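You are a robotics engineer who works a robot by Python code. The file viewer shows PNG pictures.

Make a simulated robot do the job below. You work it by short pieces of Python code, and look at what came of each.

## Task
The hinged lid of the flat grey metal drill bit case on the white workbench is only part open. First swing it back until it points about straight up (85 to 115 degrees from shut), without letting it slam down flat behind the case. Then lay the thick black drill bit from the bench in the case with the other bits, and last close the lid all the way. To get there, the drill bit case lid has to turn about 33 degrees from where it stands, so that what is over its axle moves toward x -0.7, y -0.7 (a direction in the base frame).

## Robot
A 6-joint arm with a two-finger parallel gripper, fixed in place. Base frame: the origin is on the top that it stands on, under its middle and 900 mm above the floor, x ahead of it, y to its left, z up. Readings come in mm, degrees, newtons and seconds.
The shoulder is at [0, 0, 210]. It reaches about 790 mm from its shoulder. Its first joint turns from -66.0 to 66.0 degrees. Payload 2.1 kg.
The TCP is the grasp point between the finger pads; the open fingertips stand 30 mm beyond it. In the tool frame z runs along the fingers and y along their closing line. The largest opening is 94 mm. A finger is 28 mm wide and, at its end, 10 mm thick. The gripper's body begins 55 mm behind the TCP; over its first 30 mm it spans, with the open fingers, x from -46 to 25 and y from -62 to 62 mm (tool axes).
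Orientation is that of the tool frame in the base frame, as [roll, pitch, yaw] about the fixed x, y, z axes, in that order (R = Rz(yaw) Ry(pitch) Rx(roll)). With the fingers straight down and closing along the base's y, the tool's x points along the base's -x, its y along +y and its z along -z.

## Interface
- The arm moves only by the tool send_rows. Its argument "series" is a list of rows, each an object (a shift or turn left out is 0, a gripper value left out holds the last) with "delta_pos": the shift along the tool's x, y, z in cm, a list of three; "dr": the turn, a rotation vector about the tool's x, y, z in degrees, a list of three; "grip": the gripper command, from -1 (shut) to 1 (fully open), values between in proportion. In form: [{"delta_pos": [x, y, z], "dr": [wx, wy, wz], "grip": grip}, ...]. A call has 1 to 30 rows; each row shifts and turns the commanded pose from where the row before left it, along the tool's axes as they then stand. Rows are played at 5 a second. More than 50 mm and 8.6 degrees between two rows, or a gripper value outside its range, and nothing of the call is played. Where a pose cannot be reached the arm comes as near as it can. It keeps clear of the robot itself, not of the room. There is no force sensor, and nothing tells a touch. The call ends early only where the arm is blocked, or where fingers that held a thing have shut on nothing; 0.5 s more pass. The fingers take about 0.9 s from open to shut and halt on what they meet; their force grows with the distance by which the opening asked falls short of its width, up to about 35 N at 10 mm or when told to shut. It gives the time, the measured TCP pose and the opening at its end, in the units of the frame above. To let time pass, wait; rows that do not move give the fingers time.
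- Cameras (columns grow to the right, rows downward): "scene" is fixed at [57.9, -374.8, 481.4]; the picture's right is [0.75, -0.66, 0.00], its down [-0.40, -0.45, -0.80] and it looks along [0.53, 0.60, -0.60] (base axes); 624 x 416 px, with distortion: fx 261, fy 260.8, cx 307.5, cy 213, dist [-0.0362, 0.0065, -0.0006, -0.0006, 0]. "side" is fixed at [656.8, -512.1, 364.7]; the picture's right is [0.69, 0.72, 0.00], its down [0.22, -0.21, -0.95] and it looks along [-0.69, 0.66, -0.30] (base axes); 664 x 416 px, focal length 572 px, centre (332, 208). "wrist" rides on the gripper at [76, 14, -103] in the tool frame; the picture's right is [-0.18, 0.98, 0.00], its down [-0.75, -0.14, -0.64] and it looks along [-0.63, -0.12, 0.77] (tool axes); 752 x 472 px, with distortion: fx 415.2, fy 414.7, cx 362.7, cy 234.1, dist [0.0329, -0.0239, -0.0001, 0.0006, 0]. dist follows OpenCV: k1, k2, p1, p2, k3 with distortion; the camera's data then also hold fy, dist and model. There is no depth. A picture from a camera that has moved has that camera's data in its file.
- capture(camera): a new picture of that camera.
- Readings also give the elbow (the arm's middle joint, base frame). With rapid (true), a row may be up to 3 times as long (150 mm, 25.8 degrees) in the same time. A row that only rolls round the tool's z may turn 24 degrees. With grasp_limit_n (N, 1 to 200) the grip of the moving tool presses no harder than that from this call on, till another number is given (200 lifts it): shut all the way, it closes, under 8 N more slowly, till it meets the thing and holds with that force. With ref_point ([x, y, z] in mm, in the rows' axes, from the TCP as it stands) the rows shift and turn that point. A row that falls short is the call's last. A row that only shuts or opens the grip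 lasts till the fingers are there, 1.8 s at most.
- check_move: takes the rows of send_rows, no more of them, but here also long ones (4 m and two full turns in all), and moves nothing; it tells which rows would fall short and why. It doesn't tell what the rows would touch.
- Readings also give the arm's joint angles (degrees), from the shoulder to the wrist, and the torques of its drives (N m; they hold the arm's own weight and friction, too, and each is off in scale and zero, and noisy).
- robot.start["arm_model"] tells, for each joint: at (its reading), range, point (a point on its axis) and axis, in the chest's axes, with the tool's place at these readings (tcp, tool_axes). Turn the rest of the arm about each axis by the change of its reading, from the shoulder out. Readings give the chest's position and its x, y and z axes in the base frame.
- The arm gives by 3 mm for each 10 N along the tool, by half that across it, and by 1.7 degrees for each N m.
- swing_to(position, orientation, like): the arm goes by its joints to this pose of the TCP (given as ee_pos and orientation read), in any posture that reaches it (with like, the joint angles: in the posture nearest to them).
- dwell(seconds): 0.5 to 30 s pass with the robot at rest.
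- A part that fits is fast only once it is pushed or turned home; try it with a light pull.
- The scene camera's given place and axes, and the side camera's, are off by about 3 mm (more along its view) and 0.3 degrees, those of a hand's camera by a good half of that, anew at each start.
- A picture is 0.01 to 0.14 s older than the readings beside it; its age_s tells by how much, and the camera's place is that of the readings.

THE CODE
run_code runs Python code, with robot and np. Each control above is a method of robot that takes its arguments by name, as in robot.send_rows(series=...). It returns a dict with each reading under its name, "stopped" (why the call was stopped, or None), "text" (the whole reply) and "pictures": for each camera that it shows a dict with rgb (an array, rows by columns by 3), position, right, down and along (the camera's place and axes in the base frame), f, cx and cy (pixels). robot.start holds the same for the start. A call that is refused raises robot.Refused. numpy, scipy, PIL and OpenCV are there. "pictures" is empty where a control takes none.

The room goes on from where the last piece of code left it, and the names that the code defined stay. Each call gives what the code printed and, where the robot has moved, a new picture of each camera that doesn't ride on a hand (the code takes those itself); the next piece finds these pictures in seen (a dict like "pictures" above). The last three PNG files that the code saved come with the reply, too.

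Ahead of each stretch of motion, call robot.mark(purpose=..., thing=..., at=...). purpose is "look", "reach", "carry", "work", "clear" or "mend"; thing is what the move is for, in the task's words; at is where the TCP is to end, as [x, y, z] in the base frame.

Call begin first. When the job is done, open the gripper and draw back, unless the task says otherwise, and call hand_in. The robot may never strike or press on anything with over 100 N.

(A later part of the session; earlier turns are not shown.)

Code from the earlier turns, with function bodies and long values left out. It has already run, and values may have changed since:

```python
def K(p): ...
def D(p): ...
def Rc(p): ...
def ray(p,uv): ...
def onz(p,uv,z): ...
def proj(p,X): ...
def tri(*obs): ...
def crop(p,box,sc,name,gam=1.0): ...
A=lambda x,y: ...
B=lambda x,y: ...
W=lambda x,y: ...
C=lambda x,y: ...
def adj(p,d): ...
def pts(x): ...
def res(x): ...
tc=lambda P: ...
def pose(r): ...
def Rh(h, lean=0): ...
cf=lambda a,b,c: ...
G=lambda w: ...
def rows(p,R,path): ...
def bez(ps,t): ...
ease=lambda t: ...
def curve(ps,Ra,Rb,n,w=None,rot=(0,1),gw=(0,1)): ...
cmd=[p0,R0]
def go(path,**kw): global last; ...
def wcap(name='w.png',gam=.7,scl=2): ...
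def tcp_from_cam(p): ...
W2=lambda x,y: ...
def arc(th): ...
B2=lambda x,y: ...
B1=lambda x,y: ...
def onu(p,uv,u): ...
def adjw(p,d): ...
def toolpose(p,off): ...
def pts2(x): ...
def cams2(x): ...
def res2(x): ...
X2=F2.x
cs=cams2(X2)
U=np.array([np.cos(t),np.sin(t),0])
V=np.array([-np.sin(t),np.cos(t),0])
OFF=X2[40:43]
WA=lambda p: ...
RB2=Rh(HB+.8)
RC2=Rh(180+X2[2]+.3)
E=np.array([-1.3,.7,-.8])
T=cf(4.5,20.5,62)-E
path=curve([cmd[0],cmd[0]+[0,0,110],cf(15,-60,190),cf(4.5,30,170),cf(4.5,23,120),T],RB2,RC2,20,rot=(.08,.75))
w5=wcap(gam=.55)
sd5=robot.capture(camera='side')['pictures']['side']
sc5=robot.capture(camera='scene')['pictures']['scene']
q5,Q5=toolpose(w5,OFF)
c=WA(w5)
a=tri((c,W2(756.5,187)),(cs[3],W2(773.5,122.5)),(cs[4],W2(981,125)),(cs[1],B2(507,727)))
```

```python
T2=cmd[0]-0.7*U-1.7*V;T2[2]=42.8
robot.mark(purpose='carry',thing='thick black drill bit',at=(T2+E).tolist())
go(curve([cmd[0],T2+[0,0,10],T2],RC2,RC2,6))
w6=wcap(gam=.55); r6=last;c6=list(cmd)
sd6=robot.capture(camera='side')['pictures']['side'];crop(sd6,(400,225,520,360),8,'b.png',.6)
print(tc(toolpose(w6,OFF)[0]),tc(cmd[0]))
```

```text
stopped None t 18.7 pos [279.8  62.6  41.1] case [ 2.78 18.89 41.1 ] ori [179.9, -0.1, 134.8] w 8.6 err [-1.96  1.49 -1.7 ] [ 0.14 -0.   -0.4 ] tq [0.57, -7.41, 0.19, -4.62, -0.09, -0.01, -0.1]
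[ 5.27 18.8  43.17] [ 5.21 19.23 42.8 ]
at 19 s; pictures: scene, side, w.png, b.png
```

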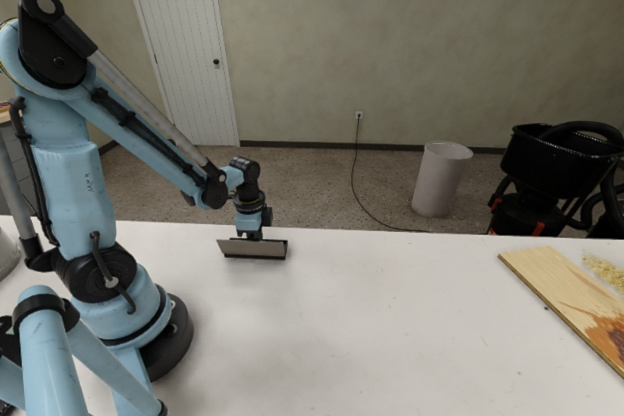

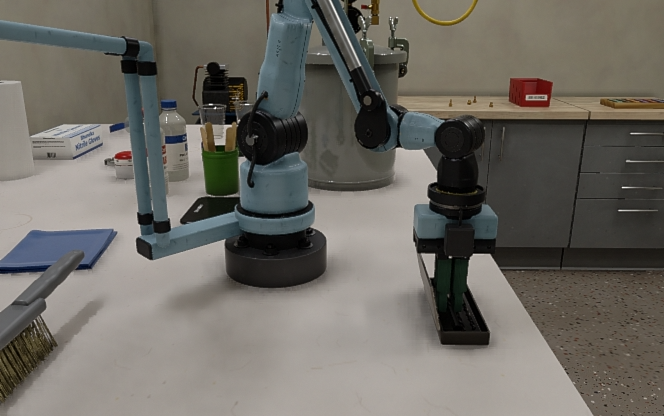

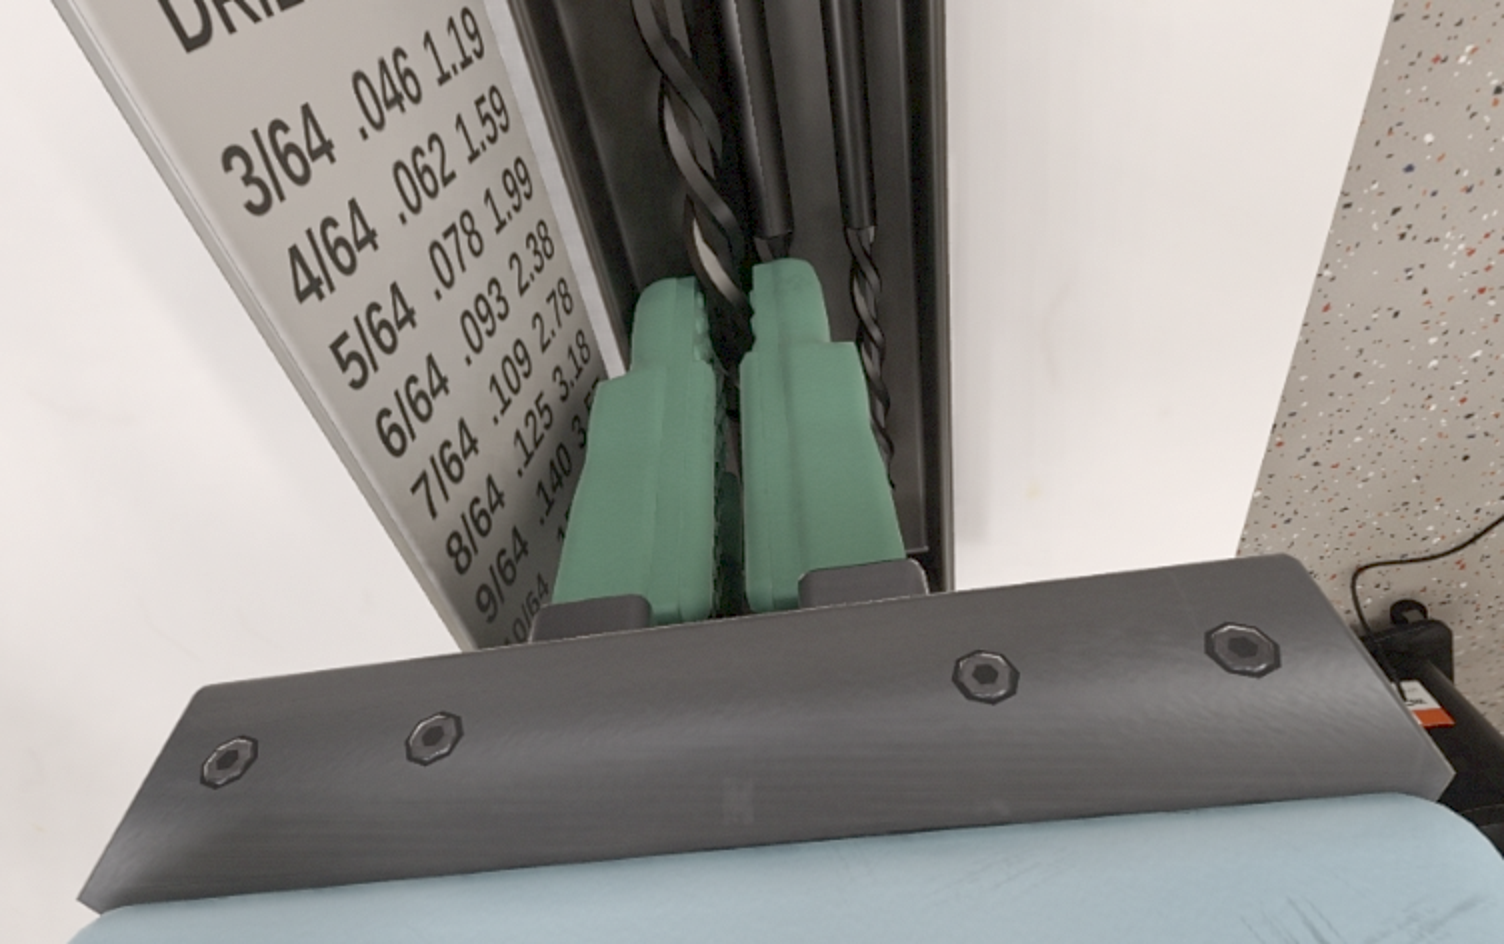

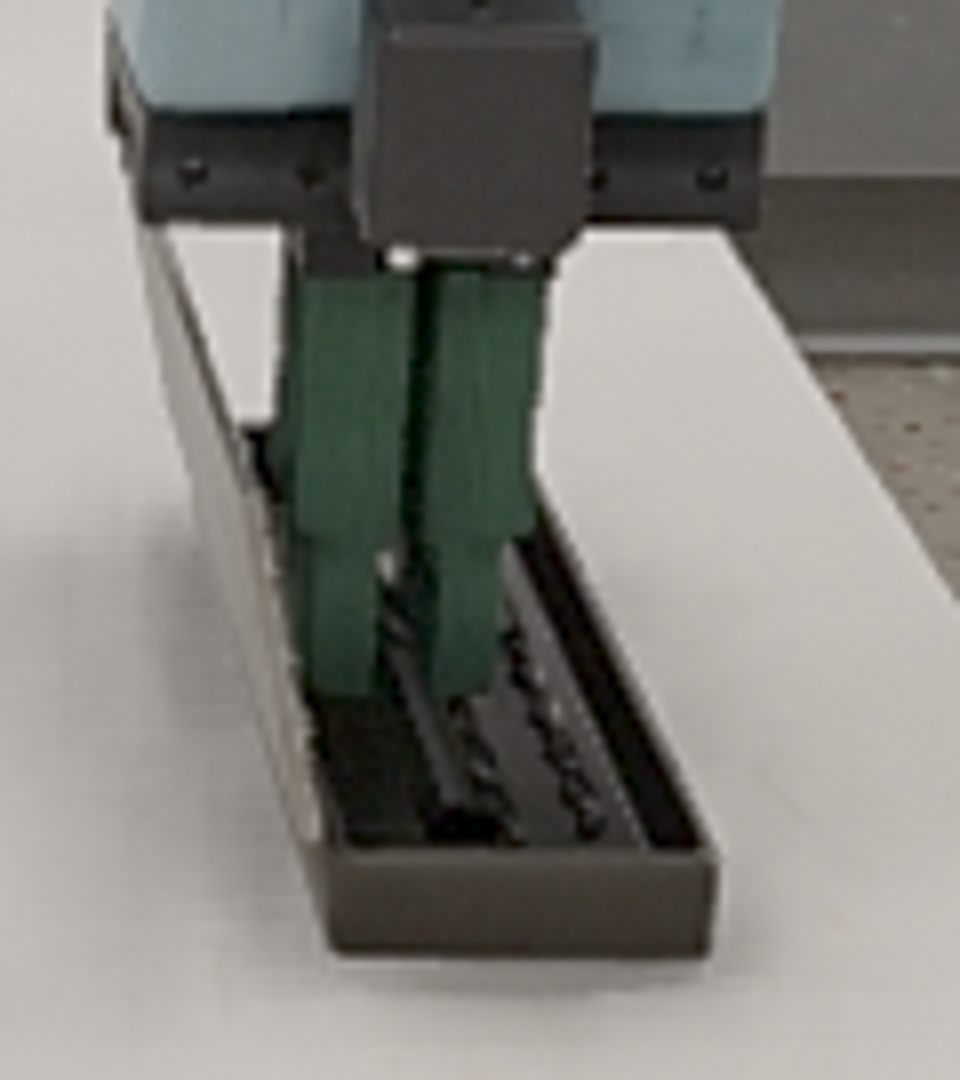

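```python
robot.mark(purpose='clear',thing='thick black drill bit',at=(T2+E).tolist())
go([(T2,RC2,G(12.8))])
w7=wcap(gam=.55)
sd7=robot.capture(camera='side')['pictures']['side'];crop(sd7,(400,225,520,360),8,'b.png',.6)
```

```text
stopped None t 19.5 pos [279.8  62.5  41. ] case [ 2.85 18.82 41.  ] ori [179.9, -0.1, 134.8] w 12.1 err [-1.96  1.39 -1.8 ] [ 0.14 -0.   -0.4 ] tq [0.18, -6.76, 0.25, -4.48, -0.01, 0.03, -0.08]
at 20 s; pictures: scene, side, w.png, b.png
```

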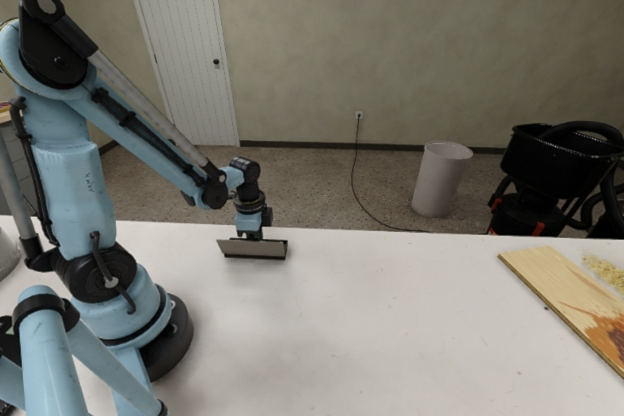

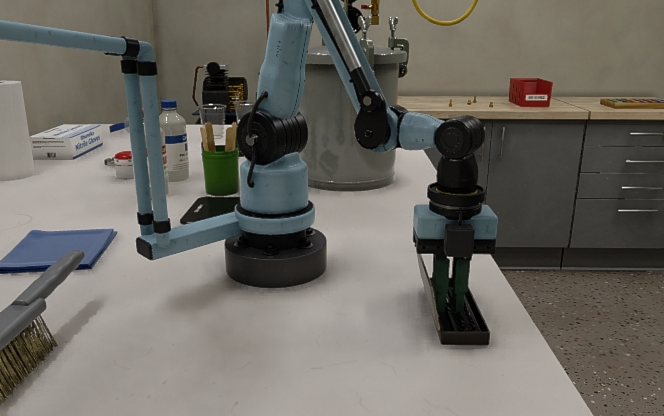

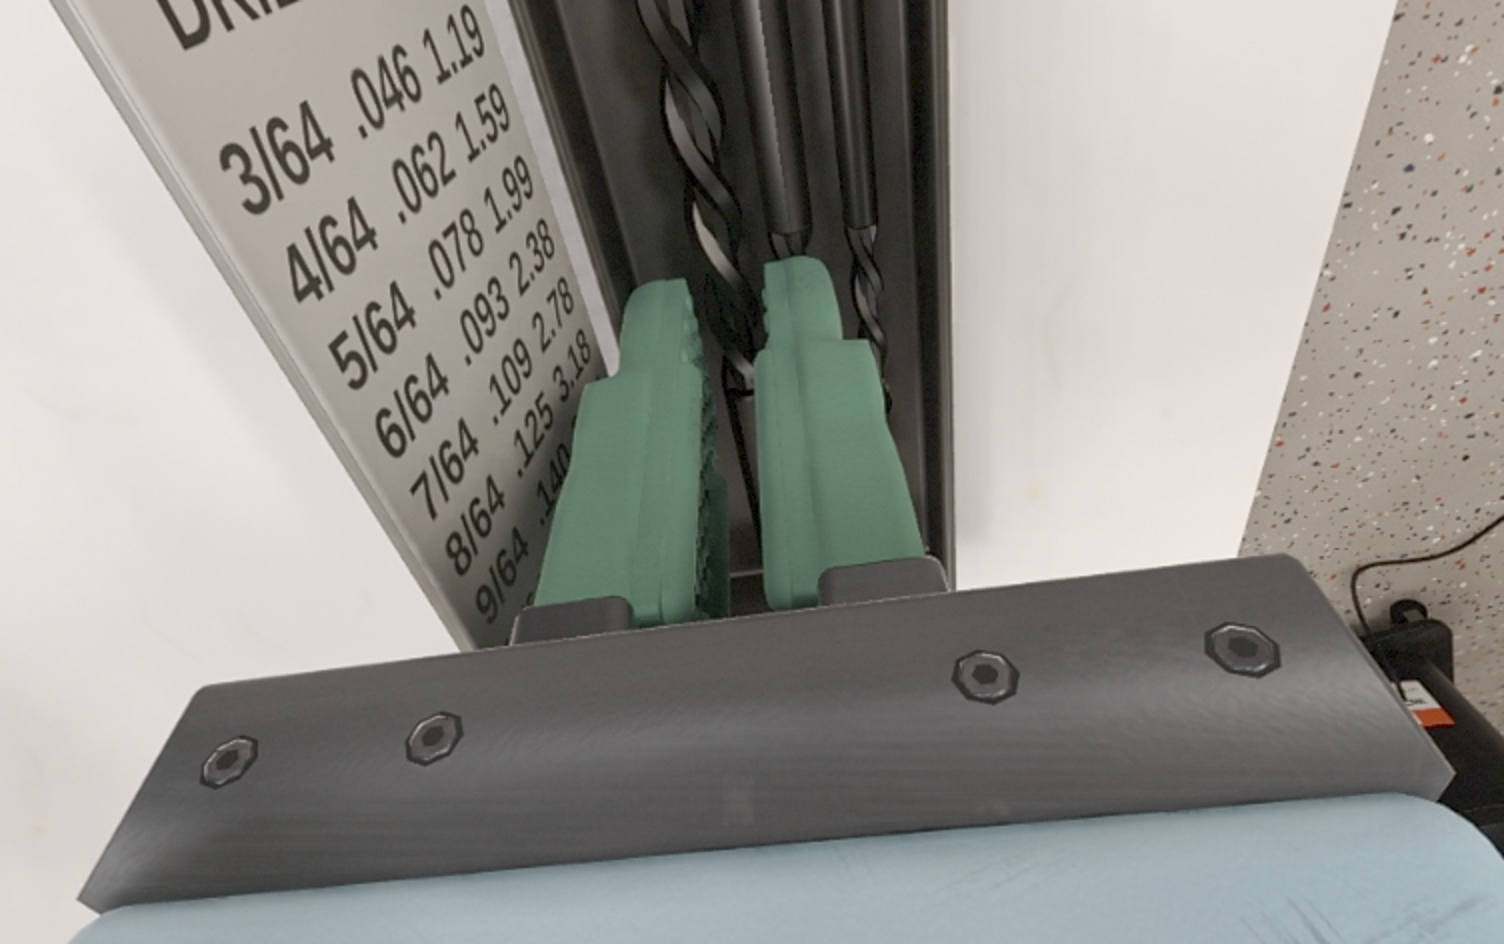

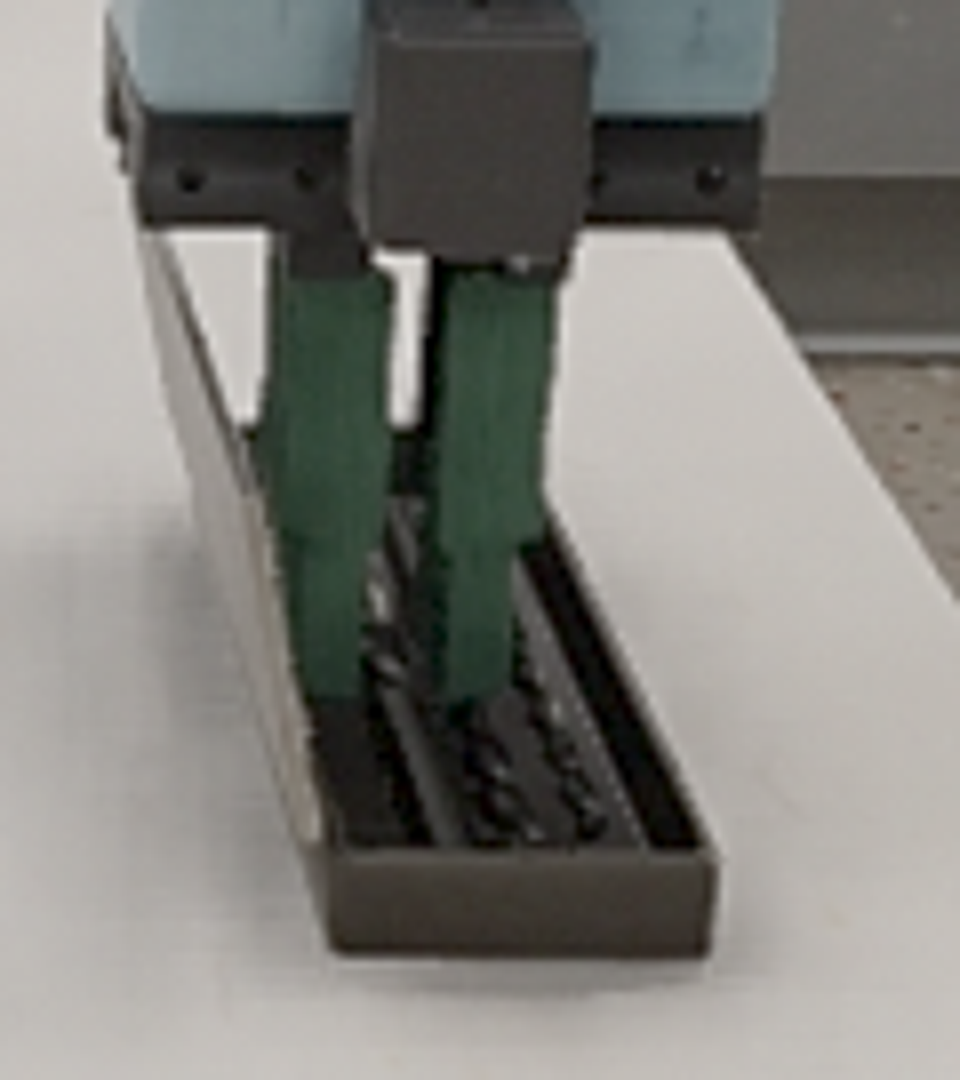

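```python
T3=cf(2,-43,94)
path=curve([cmd[0],cf(5,22,100),cf(4,32,150),cf(2,-48,145),T3],RC2,RC2,13)
mins=[]
for q,Q,_ in curve([cmd[0],cf(5,22,100),cf(4,32,150),cf(2,-48,145),T3],RC2,RC2,60):
    _,v,z=tc(q)
    mins.append(min(np.hypot(max(abs(lv-v)-17.5,0),max(z-31-77.5,0)) for lv in(-13,-17.5)))
print(min(mins),[tc(q).round(0).tolist() for q,_,_ in path])
if min(mins)>6:
    robot.mark(purpose='reach',thing='drill bit case lid',at=T3.tolist())
    go(path)
    w8=wcap(gam=.55)
    sd8=robot.capture(camera='side')['pictures']['side'];crop(sd8,(380,200,520,360),7,'b.png',.6)
```

```text
6.363725715982159 [[5.0, 19.0, 45.0], [5.0, 20.0, 52.0], [5.0, 20.0, 63.0], [5.0, 21.0, 77.0], [5.0, 20.0, 94.0], [4.0, 15.0, 112.0], [4.0, 3.0, 127.0], [3.0, -15.0, 131.0], [2.0, -31.0, 125.0], [2.0, -40.0, 114.0], [2.0, -43.0, 103.0], [2.0, -43.0, 96.0], [2.0, -43.0, 94.0]]
stopped None t 22.4 pos [232.8  19.2  92.7] case [  0.34 -45.04  92.7 ] ori [179.9, -0.1, 134.8] w 12.1 err [-2.61 -0.26 -1.3 ] [ 0.14 -0.   -0.4 ] tq [-0.32, -4.14, 0.27, -5.75, -0.06, 0.03, 0.0]
at 22 s; pictures: scene, side, w.png, b.png
```

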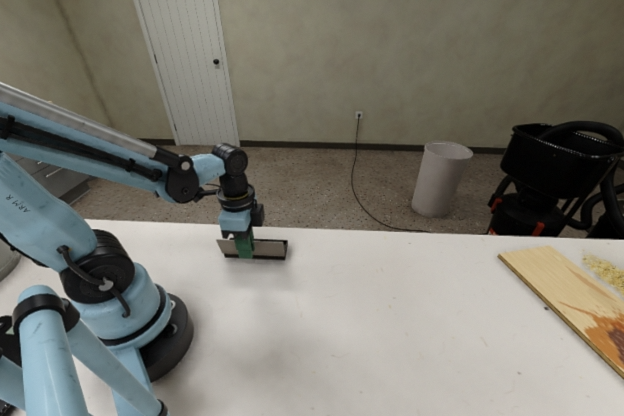

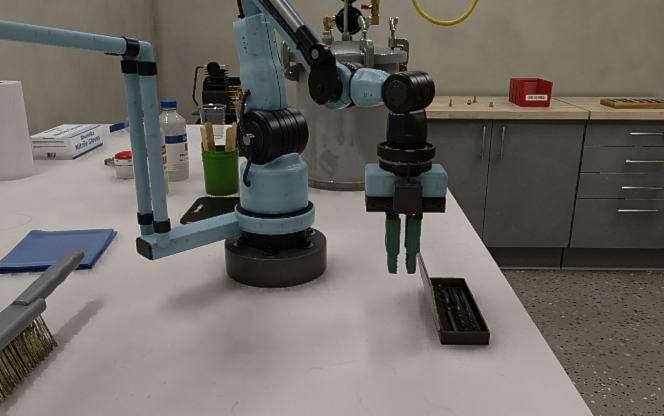

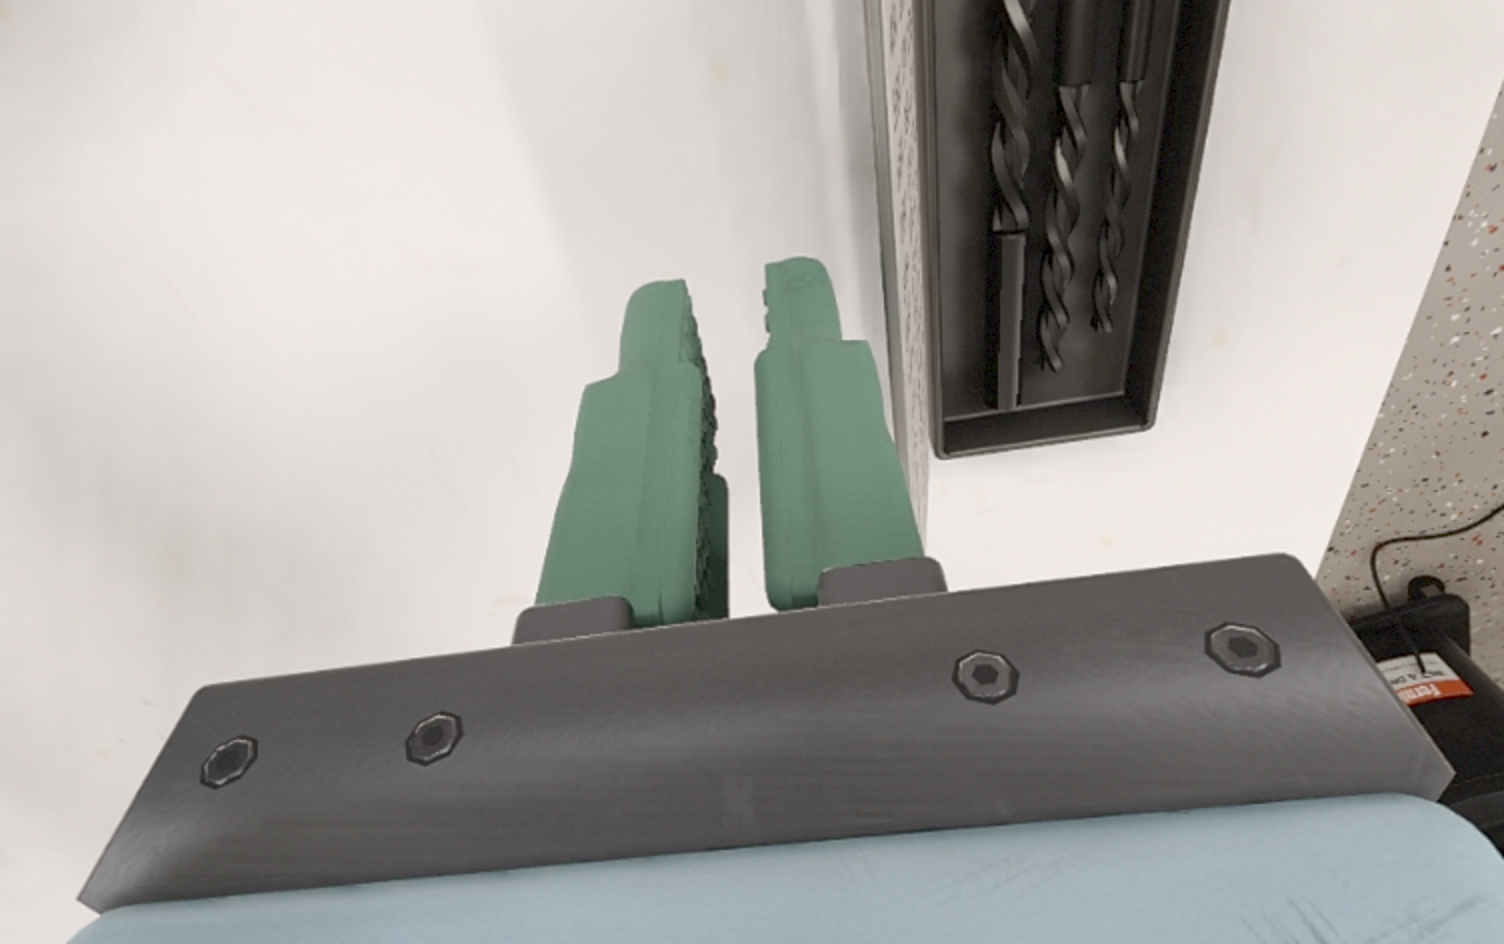

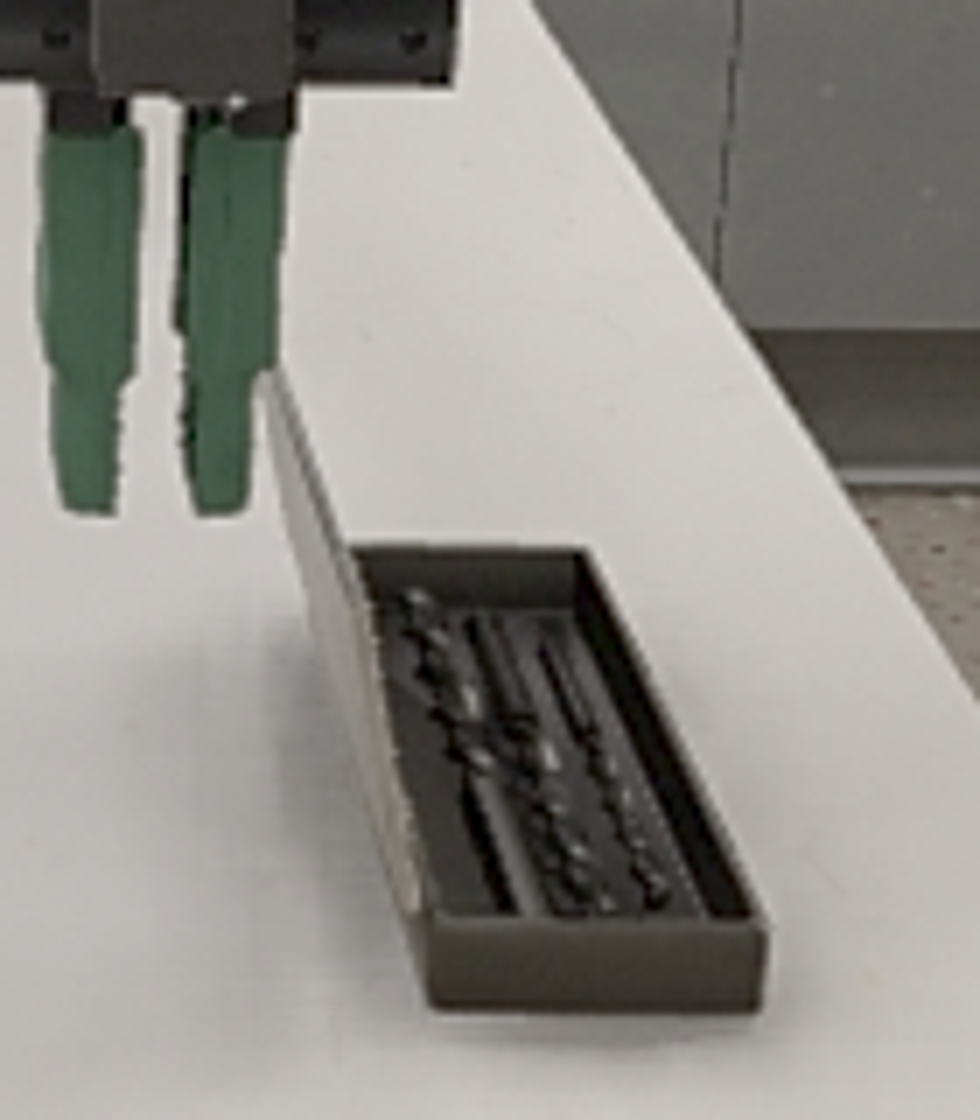

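```python
def carc(th):
    a=np.radians(th)
    return cf(2,-2.5+47*np.cos(a)-3*np.sin(a)-15.5+.5,17.3+47*np.sin(a)+3*np.cos(a)+30+.3)
ths=[96,90,83,76,69,62,55,48,41,34,27,20,14,9,5,2,0]
path=[(cf(2,-39,94),RC2,None),(cf(2,-33,94),RC2,None)]+[(carc(t),RC2,None) for t in ths]
robot.mark(purpose='work',thing='drill bit case lid',at=carc(0).tolist())
go(path)
w9=wcap(gam=.7)
sd9=robot.capture(camera='side')['pictures']['side'];crop(sd9,(400,245,520,360),8,'b.png',.6)
```

```text
stopped None t 26.5 pos [285.5  72.5  50.5] case [-0.21 29.91 50.5 ] ori [180.0, 0.0, 134.8] w 12.1 err [-1.27  1.86 -0.1 ] [ 0.  -0.  -0.4] tq [-0.1, -6.67, 0.17, -4.01, -0.07, -0.24, -0.04]
at 26 s; pictures: scene, side, w.png, b.png
```

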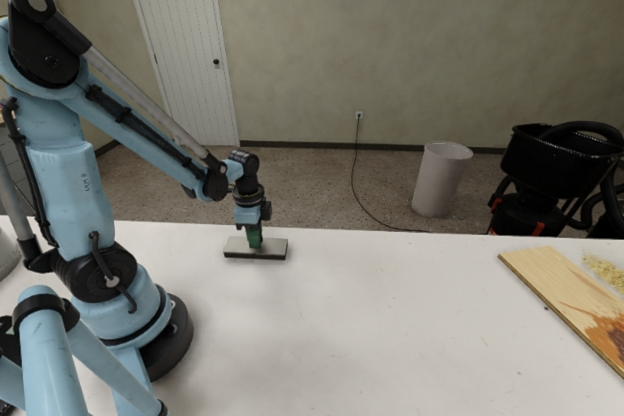

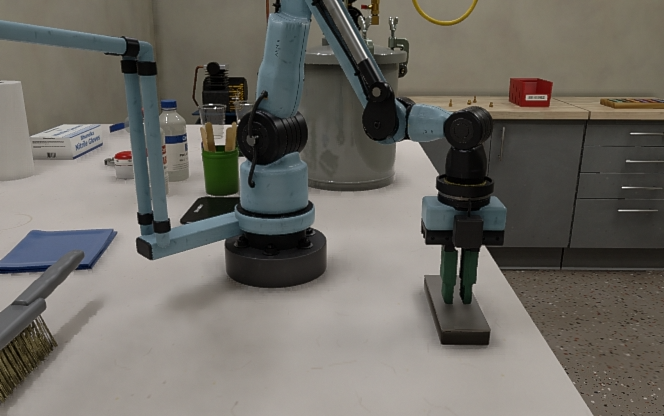

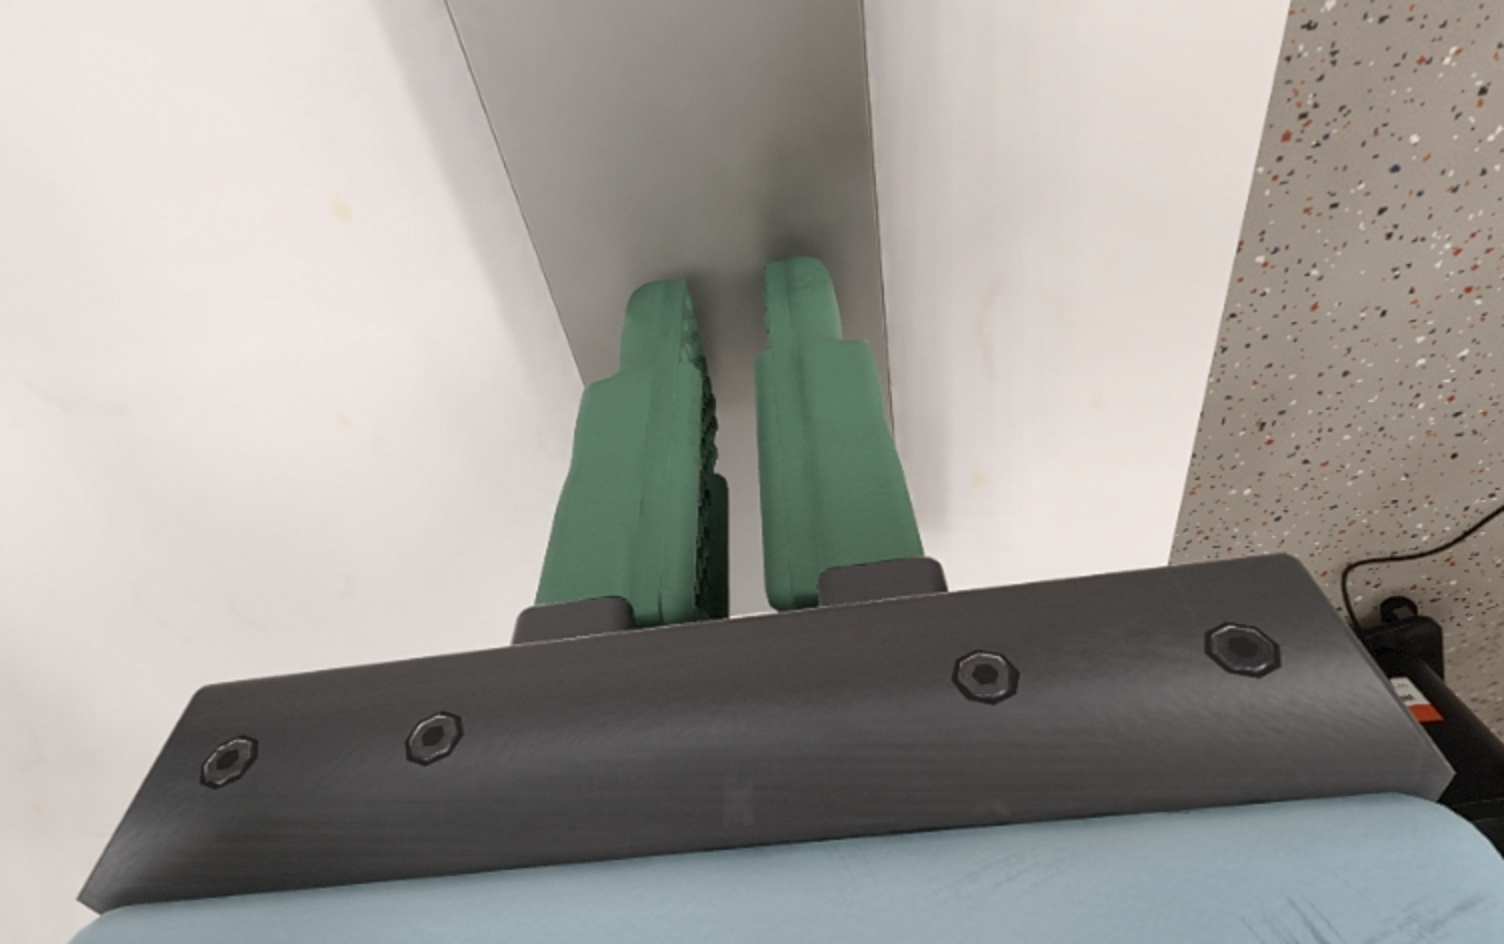

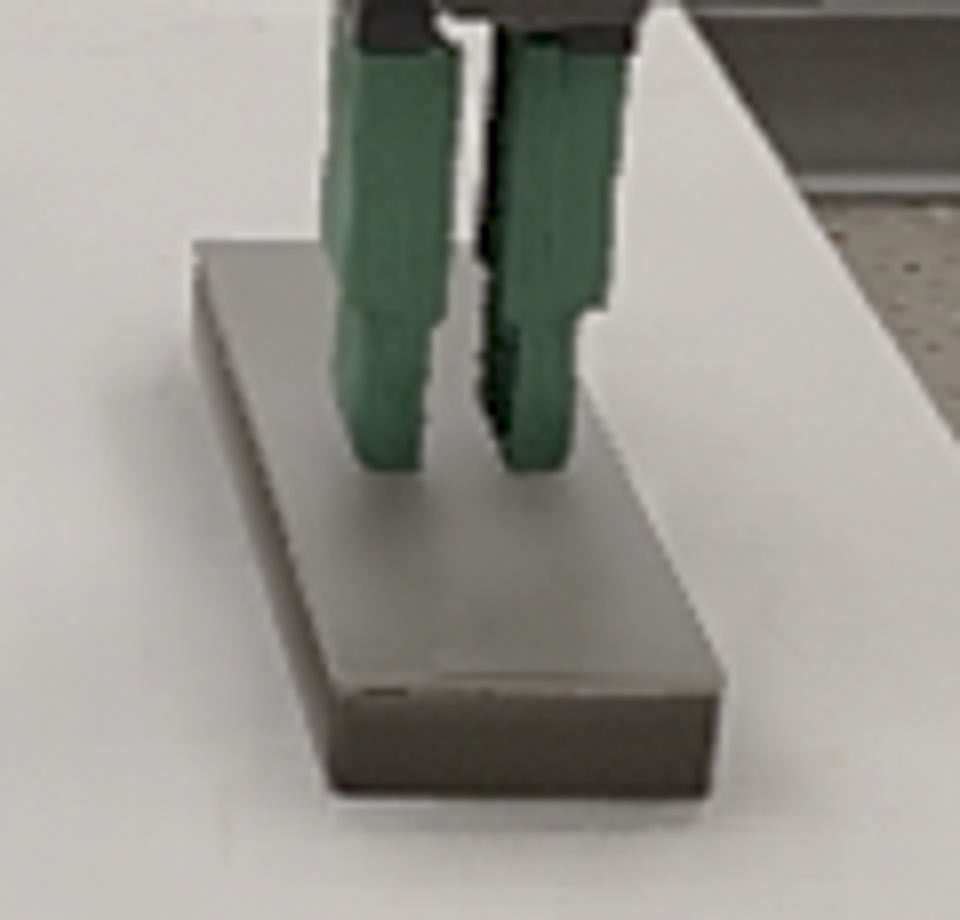

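```python
T4=cmd[0]+[0,0,130]
robot.mark(purpose='clear',thing='drill bit case lid',at=T4.tolist())
go(curve([cmd[0],T4],RC2,RC2,8,w=(12.8,94),gw=(.13,.75)))
wa=wcap(gam=.8,scl=1)
sda=robot.capture(camera='side')['pictures']['side'];crop(sda,(400,245,520,360),8,'b.png',.6)
```

```text
stopped None t 28.4 pos [283.8  71.3 178.9] case [ -0.56  27.86 178.9 ] ori [180.0, 0.0, 134.8] w 93.6 err [-2.97  0.66 -1.7 ] [ 0.  -0.  -0.4] tq [0.12, -5.9, 0.38, -6.95, -0.03, 0.0, -0.07]
at 28 s; pictures: scene, side, w.png, b.png
```

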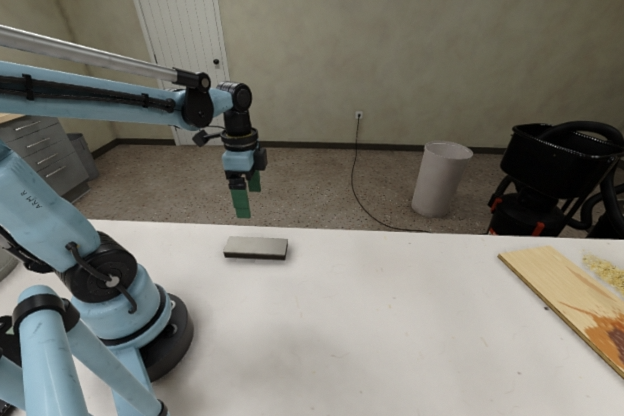

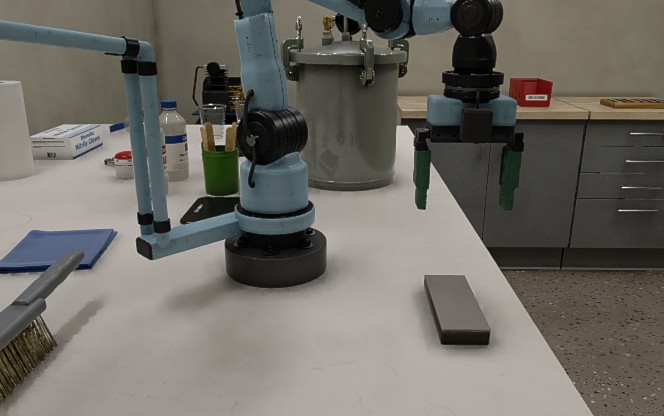

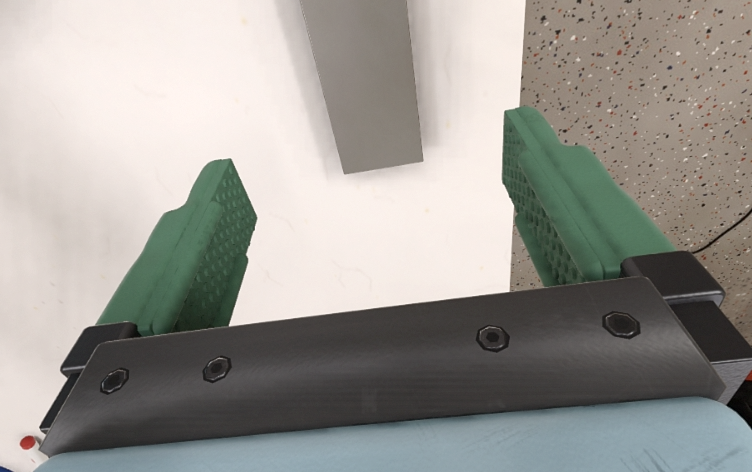

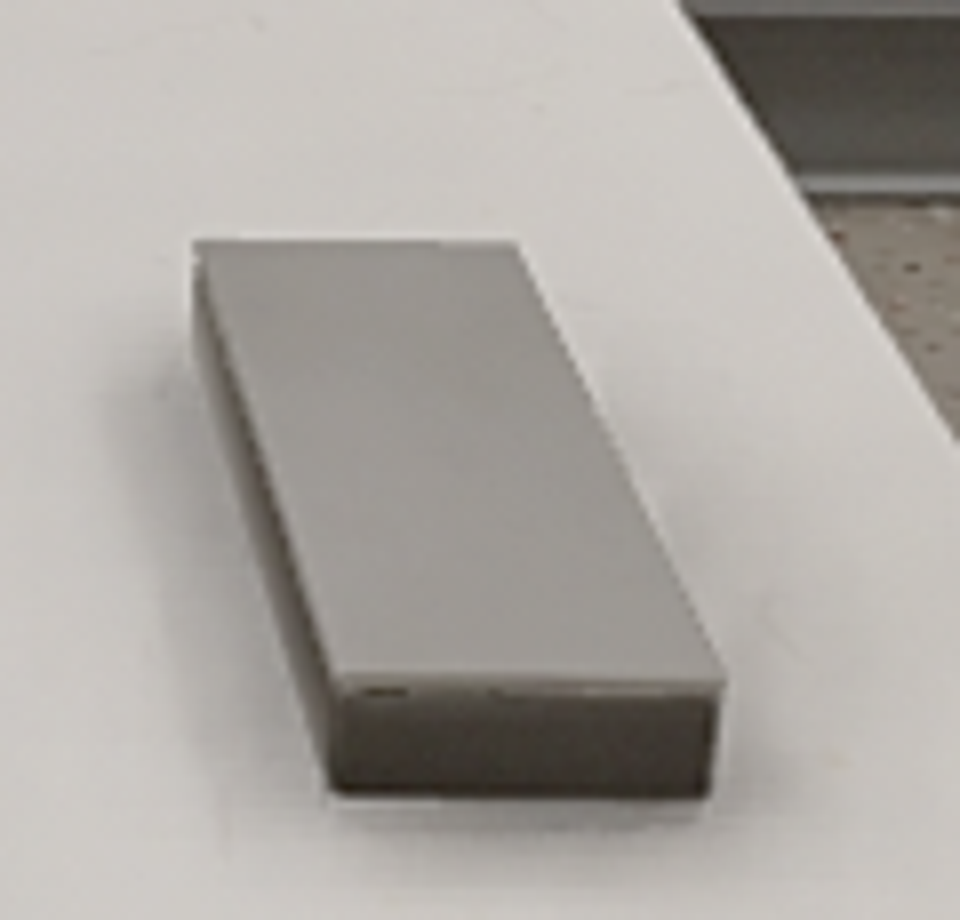

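Request:
hand_in()

```text
Handed in.
```

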